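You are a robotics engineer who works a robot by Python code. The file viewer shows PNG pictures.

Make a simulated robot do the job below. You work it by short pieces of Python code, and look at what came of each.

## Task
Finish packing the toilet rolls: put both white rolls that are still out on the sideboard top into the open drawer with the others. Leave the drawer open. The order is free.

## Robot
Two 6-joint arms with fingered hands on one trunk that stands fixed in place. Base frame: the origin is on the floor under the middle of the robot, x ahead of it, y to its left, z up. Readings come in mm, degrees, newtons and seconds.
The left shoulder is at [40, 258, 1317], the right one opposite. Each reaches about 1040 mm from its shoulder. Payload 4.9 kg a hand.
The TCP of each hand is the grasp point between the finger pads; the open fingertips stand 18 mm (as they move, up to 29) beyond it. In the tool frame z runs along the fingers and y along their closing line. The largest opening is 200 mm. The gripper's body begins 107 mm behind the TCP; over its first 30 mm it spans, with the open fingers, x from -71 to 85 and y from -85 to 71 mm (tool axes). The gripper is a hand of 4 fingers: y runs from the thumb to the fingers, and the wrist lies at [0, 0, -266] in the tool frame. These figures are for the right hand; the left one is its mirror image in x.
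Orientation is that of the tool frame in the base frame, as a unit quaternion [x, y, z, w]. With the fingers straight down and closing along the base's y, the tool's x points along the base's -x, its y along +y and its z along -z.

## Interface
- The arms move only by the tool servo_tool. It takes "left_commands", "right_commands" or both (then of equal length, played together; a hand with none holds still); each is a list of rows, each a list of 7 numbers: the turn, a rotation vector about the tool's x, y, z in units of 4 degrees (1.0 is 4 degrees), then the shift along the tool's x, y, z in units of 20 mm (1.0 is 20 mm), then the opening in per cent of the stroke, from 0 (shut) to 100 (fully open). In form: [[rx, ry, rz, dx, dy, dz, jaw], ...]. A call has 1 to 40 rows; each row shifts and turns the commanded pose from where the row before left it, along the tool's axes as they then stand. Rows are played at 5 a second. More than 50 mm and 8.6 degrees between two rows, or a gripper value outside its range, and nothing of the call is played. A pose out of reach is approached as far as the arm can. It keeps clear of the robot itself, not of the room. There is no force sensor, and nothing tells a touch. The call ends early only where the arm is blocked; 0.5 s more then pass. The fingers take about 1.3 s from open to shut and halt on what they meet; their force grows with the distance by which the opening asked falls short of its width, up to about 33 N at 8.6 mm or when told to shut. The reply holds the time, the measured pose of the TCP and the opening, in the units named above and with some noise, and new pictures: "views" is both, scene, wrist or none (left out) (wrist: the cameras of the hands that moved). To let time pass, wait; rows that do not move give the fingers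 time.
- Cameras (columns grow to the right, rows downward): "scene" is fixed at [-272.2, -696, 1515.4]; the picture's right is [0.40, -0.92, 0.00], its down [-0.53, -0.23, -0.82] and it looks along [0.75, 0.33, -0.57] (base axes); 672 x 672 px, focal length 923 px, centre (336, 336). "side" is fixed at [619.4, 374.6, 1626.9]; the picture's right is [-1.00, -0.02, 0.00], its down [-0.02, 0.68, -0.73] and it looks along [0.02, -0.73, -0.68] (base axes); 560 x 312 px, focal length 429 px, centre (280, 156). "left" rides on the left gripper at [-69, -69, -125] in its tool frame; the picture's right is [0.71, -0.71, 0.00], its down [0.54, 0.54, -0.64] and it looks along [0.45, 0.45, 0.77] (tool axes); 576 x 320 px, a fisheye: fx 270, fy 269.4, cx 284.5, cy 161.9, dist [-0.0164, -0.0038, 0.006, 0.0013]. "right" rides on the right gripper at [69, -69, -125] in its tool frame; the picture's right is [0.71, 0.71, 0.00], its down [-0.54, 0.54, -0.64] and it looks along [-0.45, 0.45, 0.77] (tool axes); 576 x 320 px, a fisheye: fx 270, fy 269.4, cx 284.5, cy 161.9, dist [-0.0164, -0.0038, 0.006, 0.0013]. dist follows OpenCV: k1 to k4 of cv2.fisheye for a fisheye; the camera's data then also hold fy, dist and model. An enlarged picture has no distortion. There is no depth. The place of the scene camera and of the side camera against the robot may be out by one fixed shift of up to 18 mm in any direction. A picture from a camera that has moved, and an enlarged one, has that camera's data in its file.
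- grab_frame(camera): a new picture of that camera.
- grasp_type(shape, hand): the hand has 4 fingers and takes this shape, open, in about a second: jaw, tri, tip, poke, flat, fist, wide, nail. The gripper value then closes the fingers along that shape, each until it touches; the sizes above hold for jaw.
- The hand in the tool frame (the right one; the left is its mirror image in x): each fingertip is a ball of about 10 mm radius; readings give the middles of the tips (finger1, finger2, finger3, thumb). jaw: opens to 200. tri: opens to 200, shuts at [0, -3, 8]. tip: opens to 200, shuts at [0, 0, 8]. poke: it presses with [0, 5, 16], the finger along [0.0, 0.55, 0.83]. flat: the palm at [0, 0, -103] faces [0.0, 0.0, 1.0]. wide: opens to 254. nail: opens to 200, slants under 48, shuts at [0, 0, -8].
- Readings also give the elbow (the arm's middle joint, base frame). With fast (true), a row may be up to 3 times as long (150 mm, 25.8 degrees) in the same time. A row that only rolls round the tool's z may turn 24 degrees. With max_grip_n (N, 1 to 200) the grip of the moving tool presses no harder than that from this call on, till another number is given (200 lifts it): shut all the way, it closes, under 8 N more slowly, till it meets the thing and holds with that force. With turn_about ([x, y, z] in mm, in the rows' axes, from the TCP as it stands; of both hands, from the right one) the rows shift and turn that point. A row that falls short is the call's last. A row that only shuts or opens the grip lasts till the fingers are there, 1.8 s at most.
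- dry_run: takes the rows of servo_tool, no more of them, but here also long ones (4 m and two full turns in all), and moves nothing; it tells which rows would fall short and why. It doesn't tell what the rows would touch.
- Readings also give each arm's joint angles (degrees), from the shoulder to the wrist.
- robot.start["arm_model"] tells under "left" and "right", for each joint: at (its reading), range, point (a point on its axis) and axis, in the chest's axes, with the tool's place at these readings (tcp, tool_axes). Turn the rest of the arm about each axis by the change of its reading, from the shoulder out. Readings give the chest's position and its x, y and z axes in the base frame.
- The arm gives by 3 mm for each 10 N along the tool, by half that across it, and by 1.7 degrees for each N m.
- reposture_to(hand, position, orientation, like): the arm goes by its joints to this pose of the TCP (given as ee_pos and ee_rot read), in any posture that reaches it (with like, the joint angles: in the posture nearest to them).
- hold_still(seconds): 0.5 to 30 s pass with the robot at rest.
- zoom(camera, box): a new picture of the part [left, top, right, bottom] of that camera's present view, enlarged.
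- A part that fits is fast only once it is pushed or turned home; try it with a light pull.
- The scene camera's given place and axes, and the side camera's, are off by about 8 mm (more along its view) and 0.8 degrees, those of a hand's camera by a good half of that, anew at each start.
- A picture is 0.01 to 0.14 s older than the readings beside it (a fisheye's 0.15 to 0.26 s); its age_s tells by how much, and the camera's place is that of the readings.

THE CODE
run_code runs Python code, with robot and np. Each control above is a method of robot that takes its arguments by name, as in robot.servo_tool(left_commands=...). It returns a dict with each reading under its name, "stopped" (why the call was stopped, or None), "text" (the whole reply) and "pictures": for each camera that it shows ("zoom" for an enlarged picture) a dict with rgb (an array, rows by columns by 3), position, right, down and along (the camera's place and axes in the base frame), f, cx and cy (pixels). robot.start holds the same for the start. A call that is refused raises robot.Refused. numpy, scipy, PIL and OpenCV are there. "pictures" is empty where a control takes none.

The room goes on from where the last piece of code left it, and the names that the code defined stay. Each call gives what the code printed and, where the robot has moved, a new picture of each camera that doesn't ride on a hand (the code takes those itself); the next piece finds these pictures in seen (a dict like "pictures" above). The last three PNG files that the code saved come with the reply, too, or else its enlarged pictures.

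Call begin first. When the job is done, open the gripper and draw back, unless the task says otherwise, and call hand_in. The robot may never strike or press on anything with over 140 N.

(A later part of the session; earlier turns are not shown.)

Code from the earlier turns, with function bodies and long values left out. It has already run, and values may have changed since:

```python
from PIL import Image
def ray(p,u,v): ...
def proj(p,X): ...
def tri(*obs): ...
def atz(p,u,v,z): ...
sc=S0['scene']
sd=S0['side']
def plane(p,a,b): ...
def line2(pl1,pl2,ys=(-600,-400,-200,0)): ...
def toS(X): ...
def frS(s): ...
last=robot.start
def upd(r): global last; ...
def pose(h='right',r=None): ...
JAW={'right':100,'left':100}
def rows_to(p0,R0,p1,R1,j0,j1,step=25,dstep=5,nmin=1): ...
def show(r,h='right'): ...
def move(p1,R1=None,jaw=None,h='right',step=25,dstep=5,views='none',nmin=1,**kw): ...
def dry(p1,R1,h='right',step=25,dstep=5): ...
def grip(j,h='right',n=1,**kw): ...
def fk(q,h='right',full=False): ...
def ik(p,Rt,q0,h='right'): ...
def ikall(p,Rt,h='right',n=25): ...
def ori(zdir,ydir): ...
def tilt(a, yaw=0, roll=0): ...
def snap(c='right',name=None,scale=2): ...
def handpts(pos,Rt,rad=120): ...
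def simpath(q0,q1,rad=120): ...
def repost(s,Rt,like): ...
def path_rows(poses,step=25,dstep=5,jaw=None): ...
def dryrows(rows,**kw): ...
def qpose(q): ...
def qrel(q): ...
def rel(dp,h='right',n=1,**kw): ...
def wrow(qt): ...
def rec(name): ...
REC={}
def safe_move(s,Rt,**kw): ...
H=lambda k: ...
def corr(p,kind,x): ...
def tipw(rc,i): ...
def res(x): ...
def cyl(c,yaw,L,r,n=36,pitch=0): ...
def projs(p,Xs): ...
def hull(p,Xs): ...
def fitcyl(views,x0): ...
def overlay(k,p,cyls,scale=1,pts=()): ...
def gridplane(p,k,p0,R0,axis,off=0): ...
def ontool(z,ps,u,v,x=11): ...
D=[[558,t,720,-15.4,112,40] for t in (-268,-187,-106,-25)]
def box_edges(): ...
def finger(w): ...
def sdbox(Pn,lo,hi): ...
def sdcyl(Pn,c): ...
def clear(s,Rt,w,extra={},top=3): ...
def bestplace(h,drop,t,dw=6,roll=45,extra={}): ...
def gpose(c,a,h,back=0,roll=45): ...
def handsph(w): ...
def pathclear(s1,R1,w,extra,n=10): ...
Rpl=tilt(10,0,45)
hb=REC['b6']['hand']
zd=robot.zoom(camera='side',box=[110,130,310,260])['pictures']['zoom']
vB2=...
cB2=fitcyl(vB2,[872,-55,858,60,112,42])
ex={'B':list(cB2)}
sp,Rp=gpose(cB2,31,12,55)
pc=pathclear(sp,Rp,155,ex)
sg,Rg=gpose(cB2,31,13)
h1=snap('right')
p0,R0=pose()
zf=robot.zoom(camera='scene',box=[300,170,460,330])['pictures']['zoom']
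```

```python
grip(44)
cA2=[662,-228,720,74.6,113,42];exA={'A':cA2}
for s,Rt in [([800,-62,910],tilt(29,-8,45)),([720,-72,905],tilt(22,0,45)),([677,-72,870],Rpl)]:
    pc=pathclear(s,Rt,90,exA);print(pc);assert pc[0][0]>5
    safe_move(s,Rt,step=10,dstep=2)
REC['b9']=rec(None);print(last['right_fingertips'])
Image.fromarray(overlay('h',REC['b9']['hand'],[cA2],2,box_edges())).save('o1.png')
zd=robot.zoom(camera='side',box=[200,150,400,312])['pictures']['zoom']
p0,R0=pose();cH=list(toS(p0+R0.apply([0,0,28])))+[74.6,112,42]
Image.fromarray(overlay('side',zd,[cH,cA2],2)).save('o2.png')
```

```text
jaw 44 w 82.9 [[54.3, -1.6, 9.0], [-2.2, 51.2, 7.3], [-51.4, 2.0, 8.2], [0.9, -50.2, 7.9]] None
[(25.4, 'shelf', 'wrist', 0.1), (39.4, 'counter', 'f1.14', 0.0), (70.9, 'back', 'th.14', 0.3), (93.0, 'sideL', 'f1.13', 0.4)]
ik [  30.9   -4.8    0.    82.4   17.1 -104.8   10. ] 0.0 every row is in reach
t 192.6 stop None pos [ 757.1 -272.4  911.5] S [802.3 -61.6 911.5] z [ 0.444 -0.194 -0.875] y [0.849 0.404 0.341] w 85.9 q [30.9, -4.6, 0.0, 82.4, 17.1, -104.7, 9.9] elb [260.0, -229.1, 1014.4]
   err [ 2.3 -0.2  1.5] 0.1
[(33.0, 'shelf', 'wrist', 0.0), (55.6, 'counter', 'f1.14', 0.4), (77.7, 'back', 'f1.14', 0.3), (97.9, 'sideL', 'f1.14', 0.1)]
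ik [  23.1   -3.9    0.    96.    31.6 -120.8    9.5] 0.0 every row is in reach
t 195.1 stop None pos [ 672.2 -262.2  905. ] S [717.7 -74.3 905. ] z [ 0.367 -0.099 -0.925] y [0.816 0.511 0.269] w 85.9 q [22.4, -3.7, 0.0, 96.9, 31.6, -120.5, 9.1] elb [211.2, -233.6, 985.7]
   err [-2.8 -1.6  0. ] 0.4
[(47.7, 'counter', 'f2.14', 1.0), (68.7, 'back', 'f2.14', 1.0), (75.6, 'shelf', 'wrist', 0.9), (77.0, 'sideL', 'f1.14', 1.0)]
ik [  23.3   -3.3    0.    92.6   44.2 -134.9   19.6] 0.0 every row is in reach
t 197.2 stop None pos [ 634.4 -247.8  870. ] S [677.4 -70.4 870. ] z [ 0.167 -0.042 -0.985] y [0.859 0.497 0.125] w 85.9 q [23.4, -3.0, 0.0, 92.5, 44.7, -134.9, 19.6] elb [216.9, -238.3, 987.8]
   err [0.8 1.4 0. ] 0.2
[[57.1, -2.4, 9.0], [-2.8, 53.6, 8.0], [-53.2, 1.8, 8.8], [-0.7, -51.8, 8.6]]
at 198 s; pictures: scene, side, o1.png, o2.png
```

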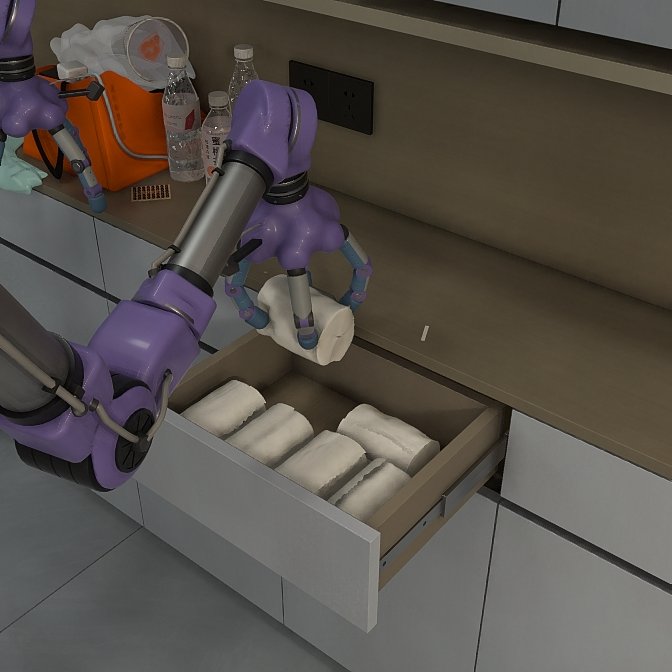

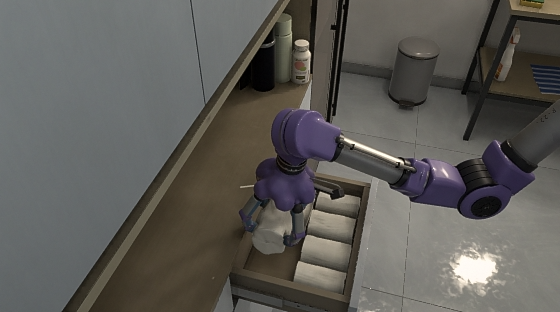

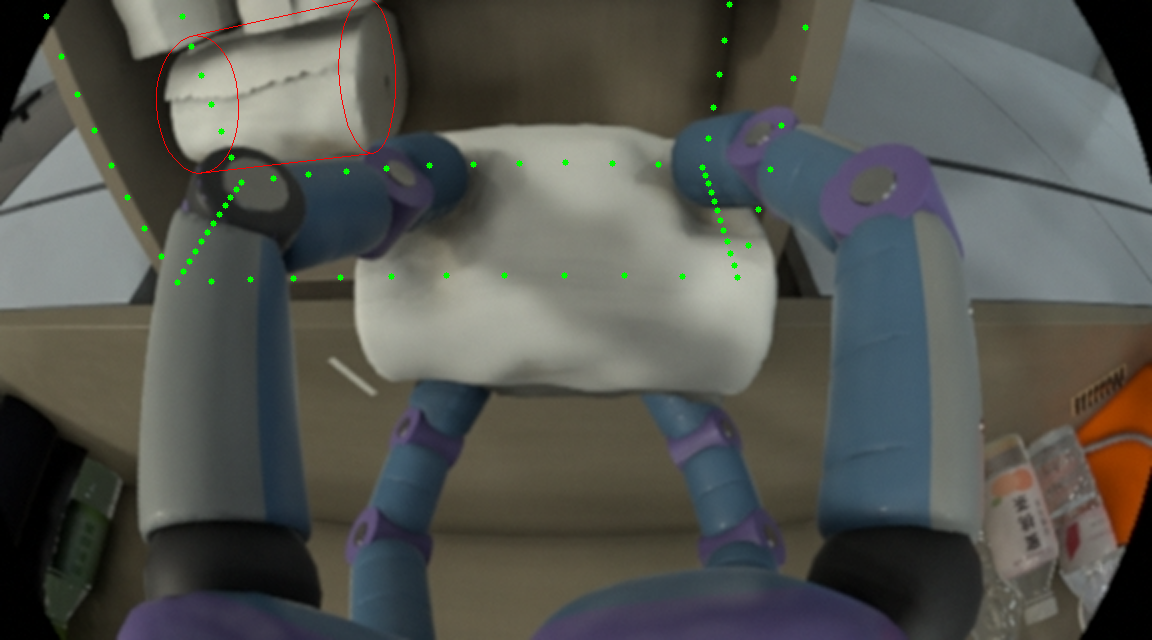

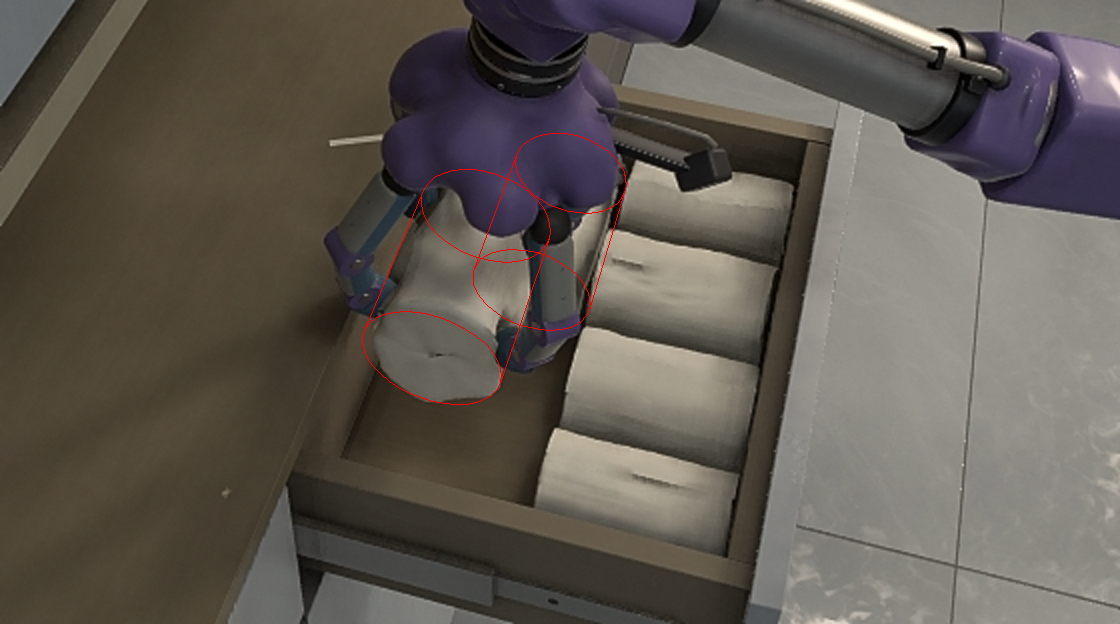

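```python
for z in (800,780,754): print(z,clear([678,-72,z],Rpl,88,exA),clear([679,-72,z],Rpl,112,exA))
safe_move([676.5,-72,790],Rpl,step=8)
move(frS([679,-72,754.5]),Rpl,step=4)
REC['b10']=rec(None);show(last);print(last['right_fingertips'])
Image.fromarray(overlay('h',REC['b10']['hand'],D,2)).save('o1.png')
zd=robot.zoom(camera='side',box=[200,150,400,312])['pictures']['zoom'];Image.fromarray(overlay('side',zd,[],2)).save('o2.png')
```

```text
800 [(9.6, 'counter', 'f2.10'), (19.5, 'back', 'f2.12'), (25.7, 'd2', 'th.14')] [(3.4, 'counter', 'f2.10'), (12.0, 'back', 'f2.14'), (19.6, 'd3', 'f1.14')]
780 [(7.1, 'counter', 'f2.7'), (12.0, 'd3', 'f1.11'), (12.6, 'd2', 'th.12')] [(2.1, 'counter', 'f2.8'), (6.9, 'back', 'f2.10'), (6.9, 'd3', 'f1.13')]
754 [(-2.7, 'd3', 'f1.9'), (-1.5, 'd2', 'th.9'), (4.8, 'counter', 'f2.5')] [(-5.8, 'd3', 'f1.9'), (-4.8, 'd2', 'th.10'), (0.9, 'counter', 'f2.5')]
ik [  19.8   -2.9    0.    85.6   34.2 -118.     9.9] 0.0 every row is in reach
t 200.8 stop None pos [ 633.7 -250.2  791.3] S [677.4 -72.9 791.3] z [ 0.166 -0.048 -0.985] y [0.861 0.495 0.121] w 85.9 q [20.0, -2.7, 0.0, 85.6, 34.5, -118.3, 10.2] elb [195.4, -241.4, 979.3]
   err [ 0.6 -1.1  1.3] 0.2
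t 203.3 stop None pos [ 635.6 -250.3  754.3] S [679.2 -72.5 754.3] z [ 0.166 -0.048 -0.985] y [0.861 0.495 0.121] w 85.9 q [19.3, -2.5, 0.0, 80.9, 30.7, -110.6, 6.5] elb [193.8, -242.0, 975.3]
   err [ 0.1 -0.6 -0.2] 0.2
t 203.9 stop None pos [ 635.6 -250.3  754.4] S [679.2 -72.5 754.4] z [ 0.166 -0.048 -0.985] y [0.861 0.495 0.121] w 85.9 q [19.3, -2.5, 0.0, 80.9, 30.7, -110.5, 6.5] elb [193.8, -242.0, 975.3]
[[55.5, -2.4, 8.1], [-2.8, 53.6, 8.0], [-53.2, 1.8, 8.8], [-0.7, -51.8, 8.6]]
at 204 s; pictures: scene, side, o1.png, o2.png
```

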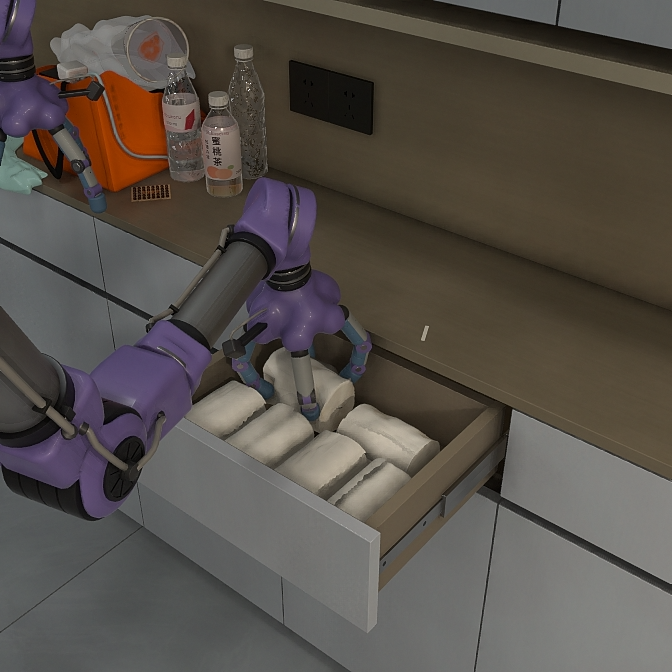

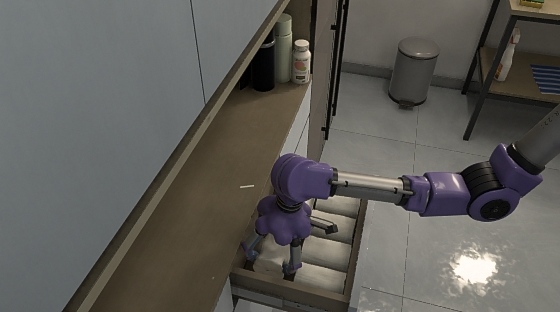

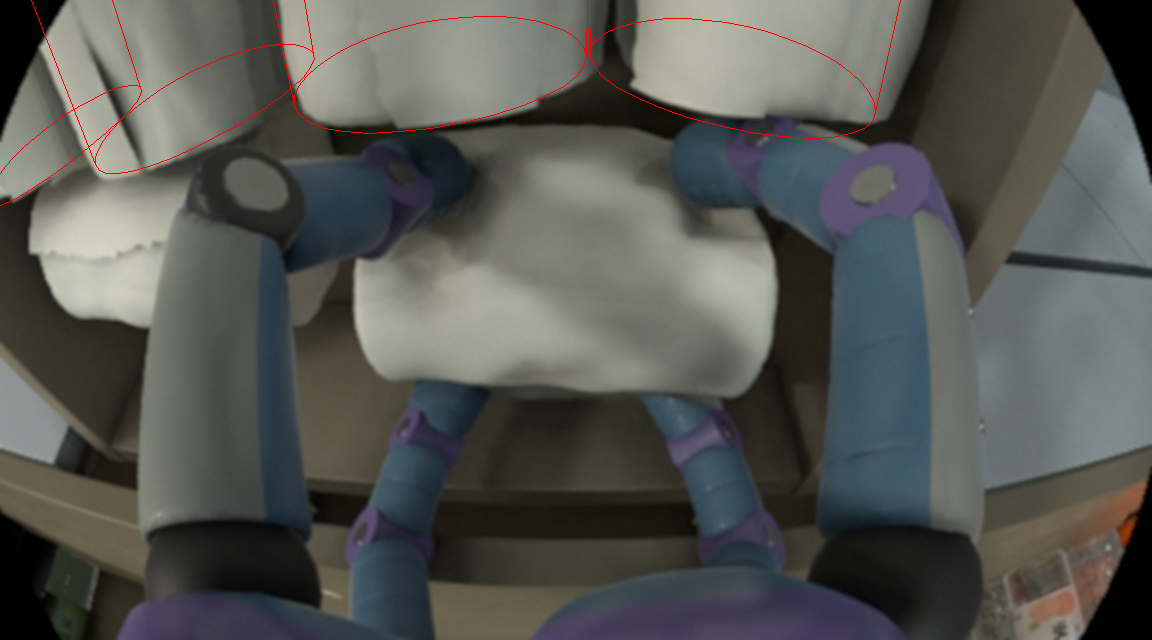

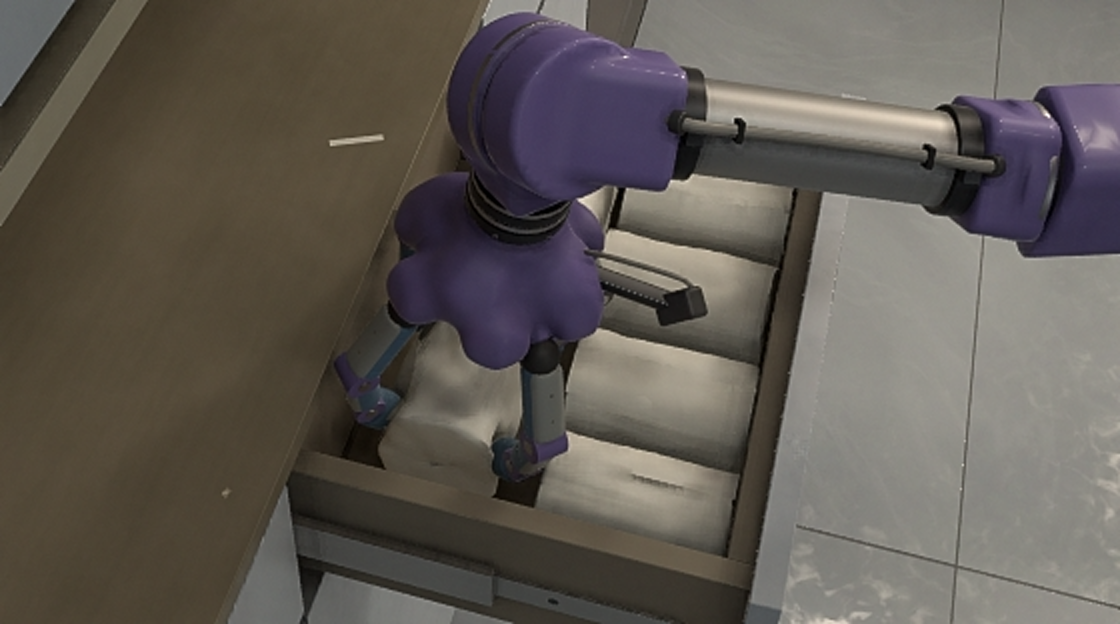

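```python
r=upd(robot.servo_tool(right_commands=[[0,0,0,0,0,0,float(j)] for j in (48,51,54,57)],views='none'));JAW['right']=57
upd(robot.hold_still(seconds=0.8));print(last['right_fingertips']);h0=snap('right')
move(frS([677.5,-72,785]),Rpl,step=4)
REC['b11']=rec(None)
Image.fromarray(np.r_[overlay('h',h0,D,2),overlay('h',REC['b11']['hand'],D,2)]).save('o1.png')
zd=robot.zoom(camera='side',box=[200,150,400,312])['pictures']['zoom'];Image.fromarray(overlay('side',zd,[],2)).save('o2.png')
```

```text
[[67.1, 0.6, 9.3], [-0.2, 67.1, 8.0], [-66.8, -0.2, 7.8], [0.2, -65.7, 8.2]]
t 209.4 stop None pos [ 633.4 -248.1  785.6] S [676.5 -71.  785.6] z [ 0.165 -0.045 -0.985] y [0.857 0.502 0.121] w 113.9 q [19.6, -2.7, 0.0, 85.3, 34.0, -117.1, 9.1] elb [192.8, -240.4, 975.9]
   err [-0.7  1.2  0.6] 0.4
at 210 s; pictures: scene, side, o1.png, o2.png
```

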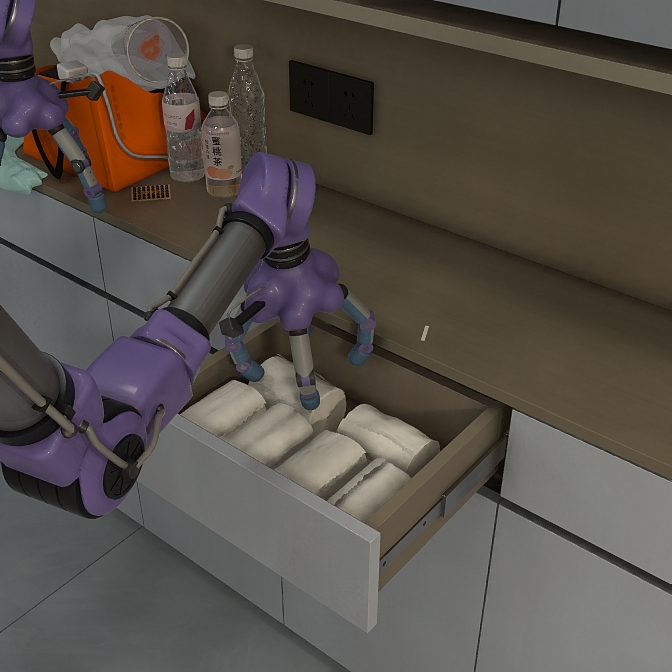

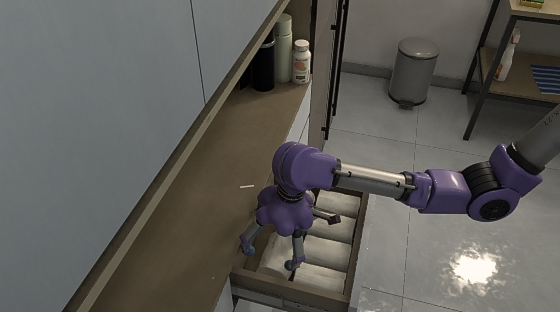

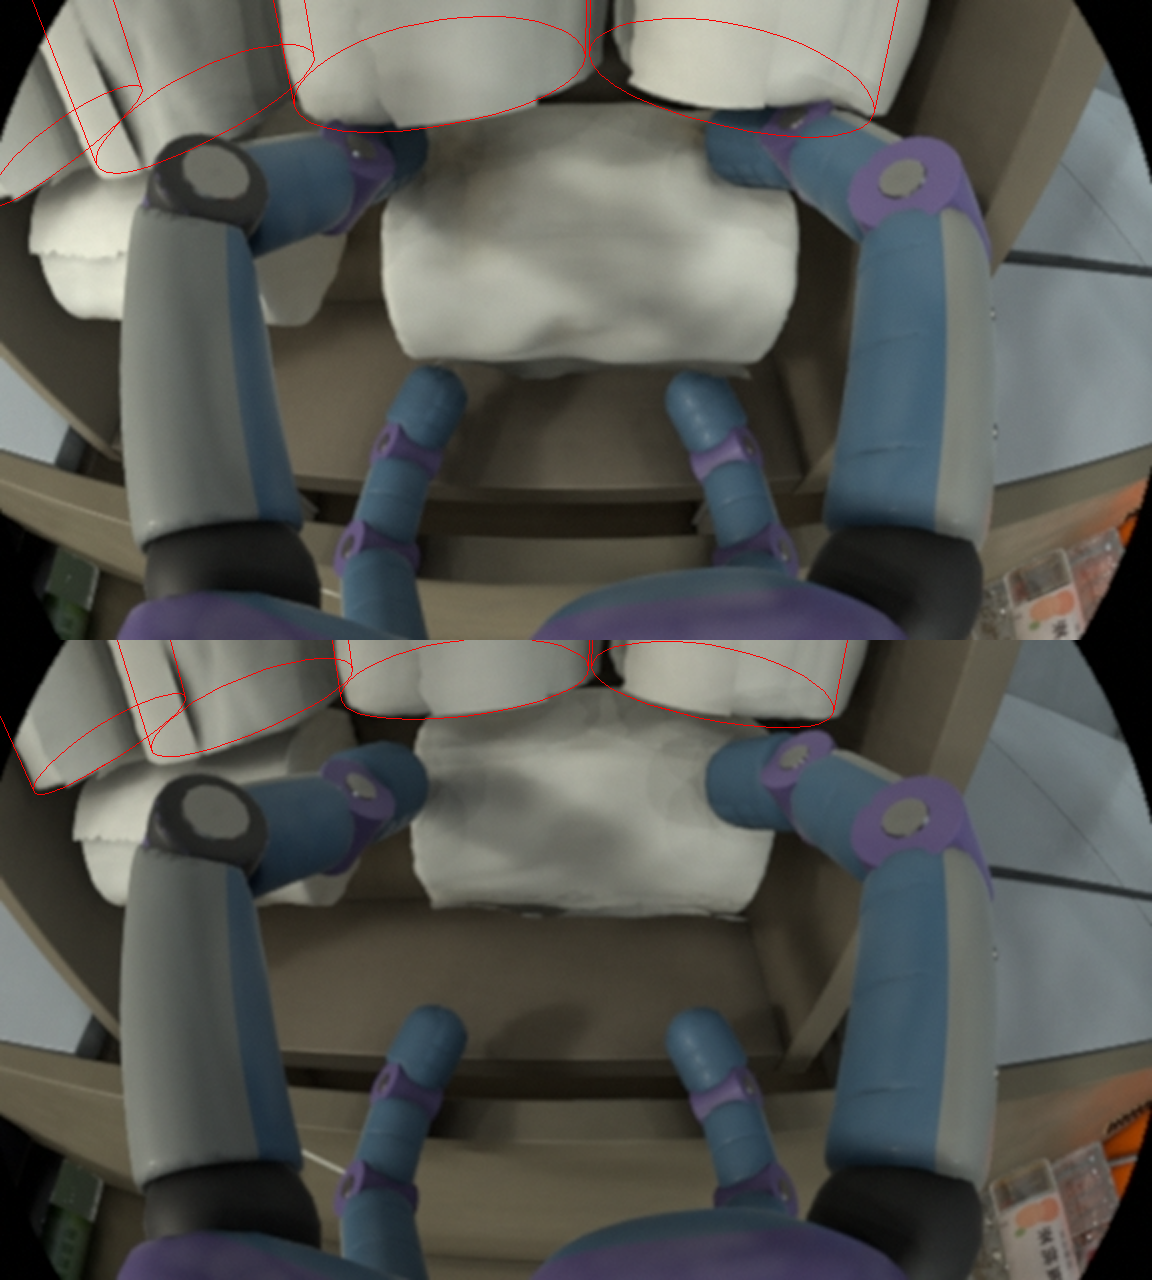

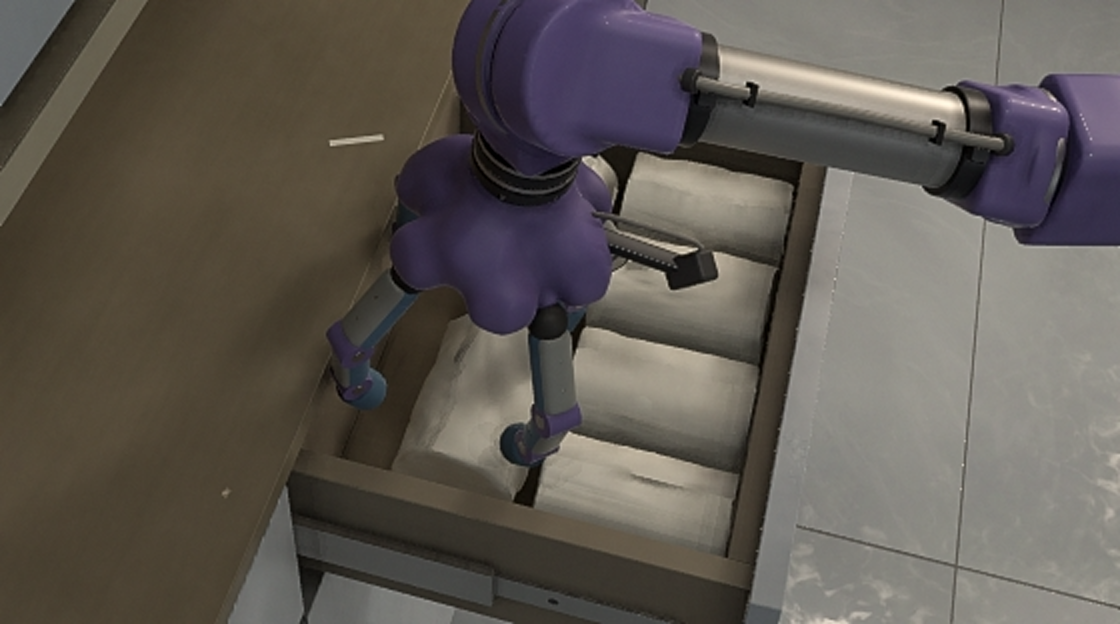

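```python
move(frS([672,-75,880]),Rpl,step=12)
s=[680,-170,1000];Rt=tilt(38,0,20);pc=pathclear(s,Rt,200,{});print(pc)
safe_move(s,Rt,step=15,dstep=4)
grip(100);upd(robot.hold_still(seconds=3))
zd=robot.zoom(camera='side',box=[200,150,400,312])['pictures']['zoom'];Image.fromarray(overlay('side',zd,D,2)).save('o2.png')
e1=snap('scene');e2=snap('side')
Image.fromarray(np.concatenate([sc['rgb'],e1['rgb']],1)).save('o1.png')
Image.fromarray(np.concatenate([sd['rgb'],e2['rgb']],0)).resize((1120,1248),Image.LANCZOS).save('o3.png')
```

```text
t 211.9 stop None pos [ 626.5 -250.2  880.2] S [670.4 -74.8 880.2] z [ 0.173 -0.048 -0.984] y [0.861 0.493 0.127] w 113.9 q [22.7, -3.0, 0.0, 95.0, 46.5, -137.9, 21.6] elb [213.0, -235.9, 984.5]
   err [-1.5  0.6  0.2] 0.4
[(57.2, 'counter', 'f3.14', 0.0), (65.7, 'sideL', 'f1.14', 0.0), (77.5, 'shelf', 'wrist', 0.0), (79.2, 'back', 'f3.14', 0.0)]
ik [  10.8   12.9    0.   122.4   42.6 -119.1  -11.4] 0.0 every row is in reach
t 214.6 stop None pos [ 612.  -345.   999.5] S [ 681.6 -170.1  999.5] z [ 0.585 -0.162 -0.795] y [0.51  0.835 0.205] w 113.9 q [11.3, 13.1, 0.0, 121.9, 43.4, -119.9, -11.1] elb [144.1, -341.1, 964.8]
   err [ 1.6 -0.5 -0.5] 0.7
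jaw 100 w 199.9 [[110.5, -1.1, 8.3], [-0.8, 110.8, 7.4], [-110.1, -0.1, 8.0], [0.0, -110.0, 7.8]] None
at 219 s; pictures: scene, side, o2.png, o1.png, o3.png
```

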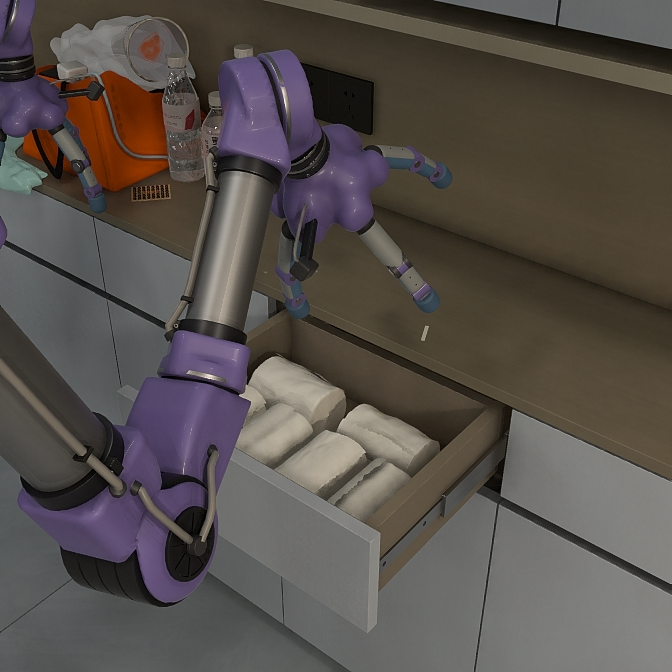

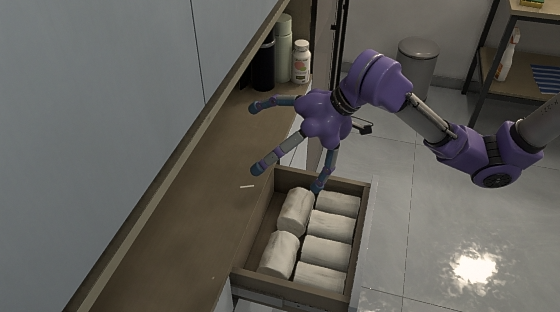

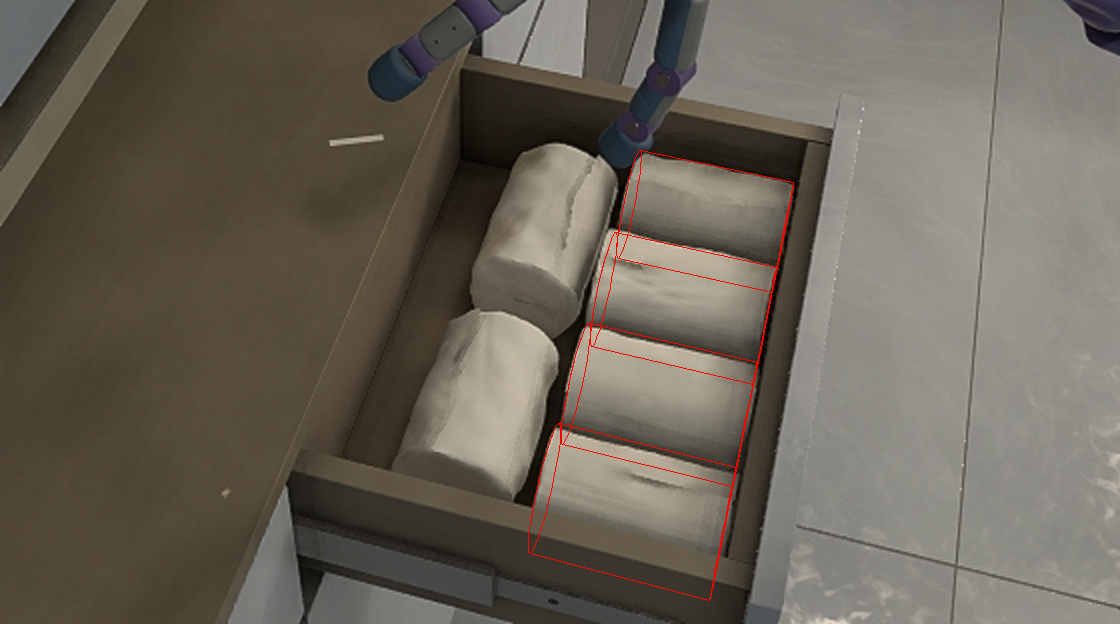

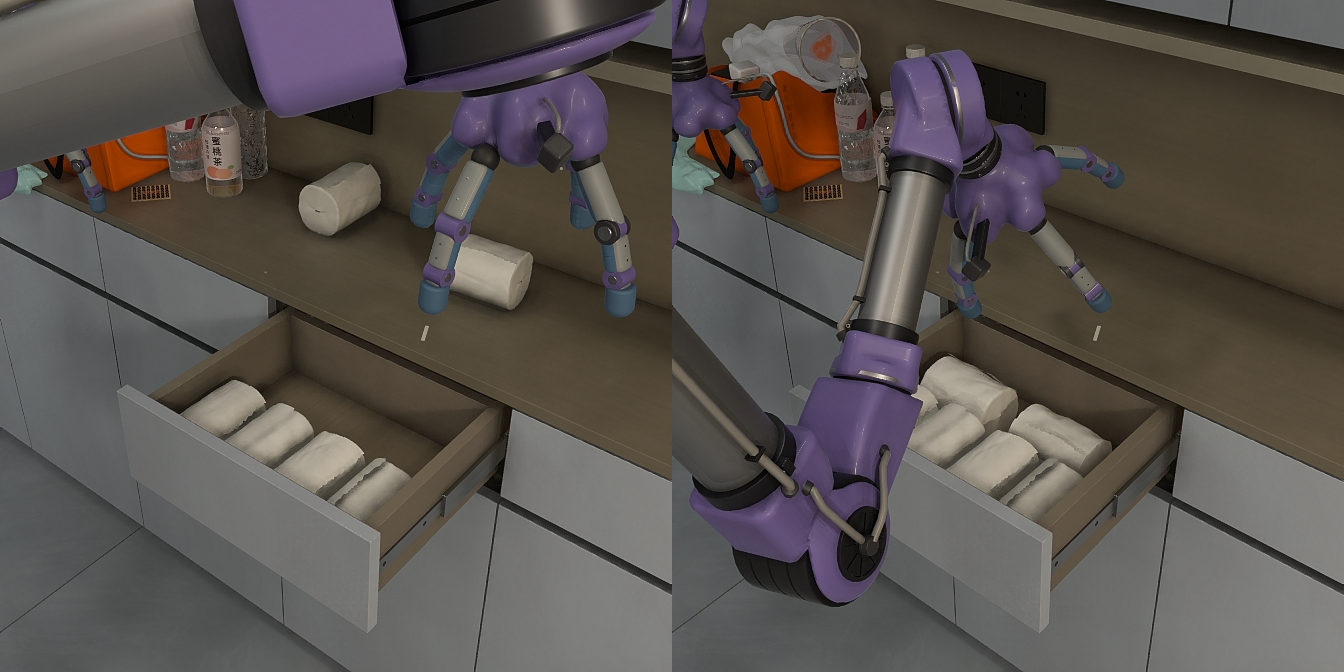

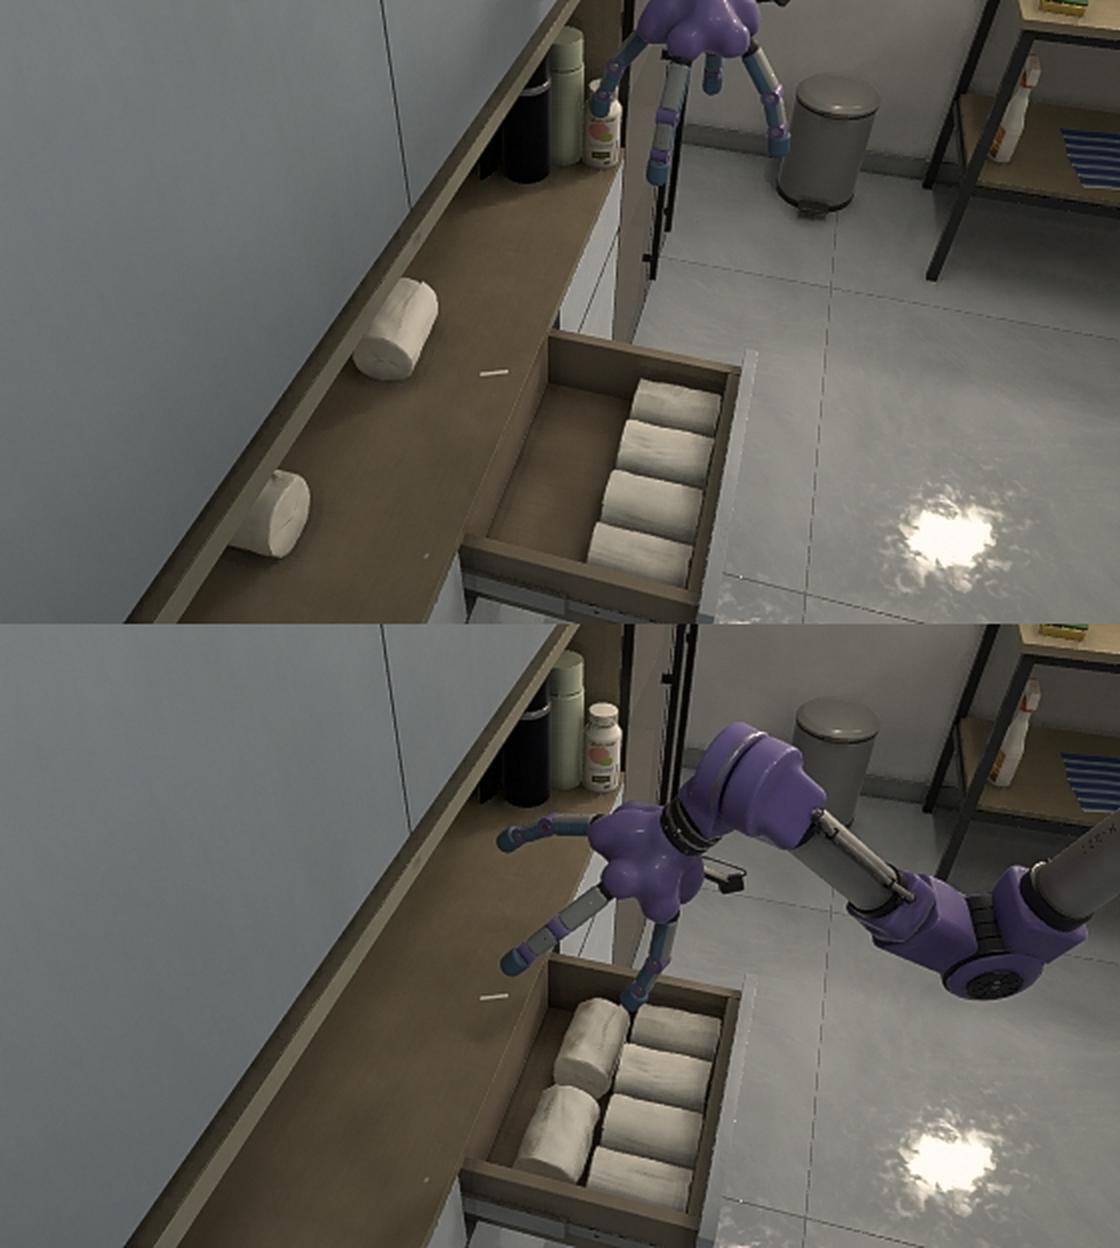

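Request:
hand_in()

```text
Handed in.
```

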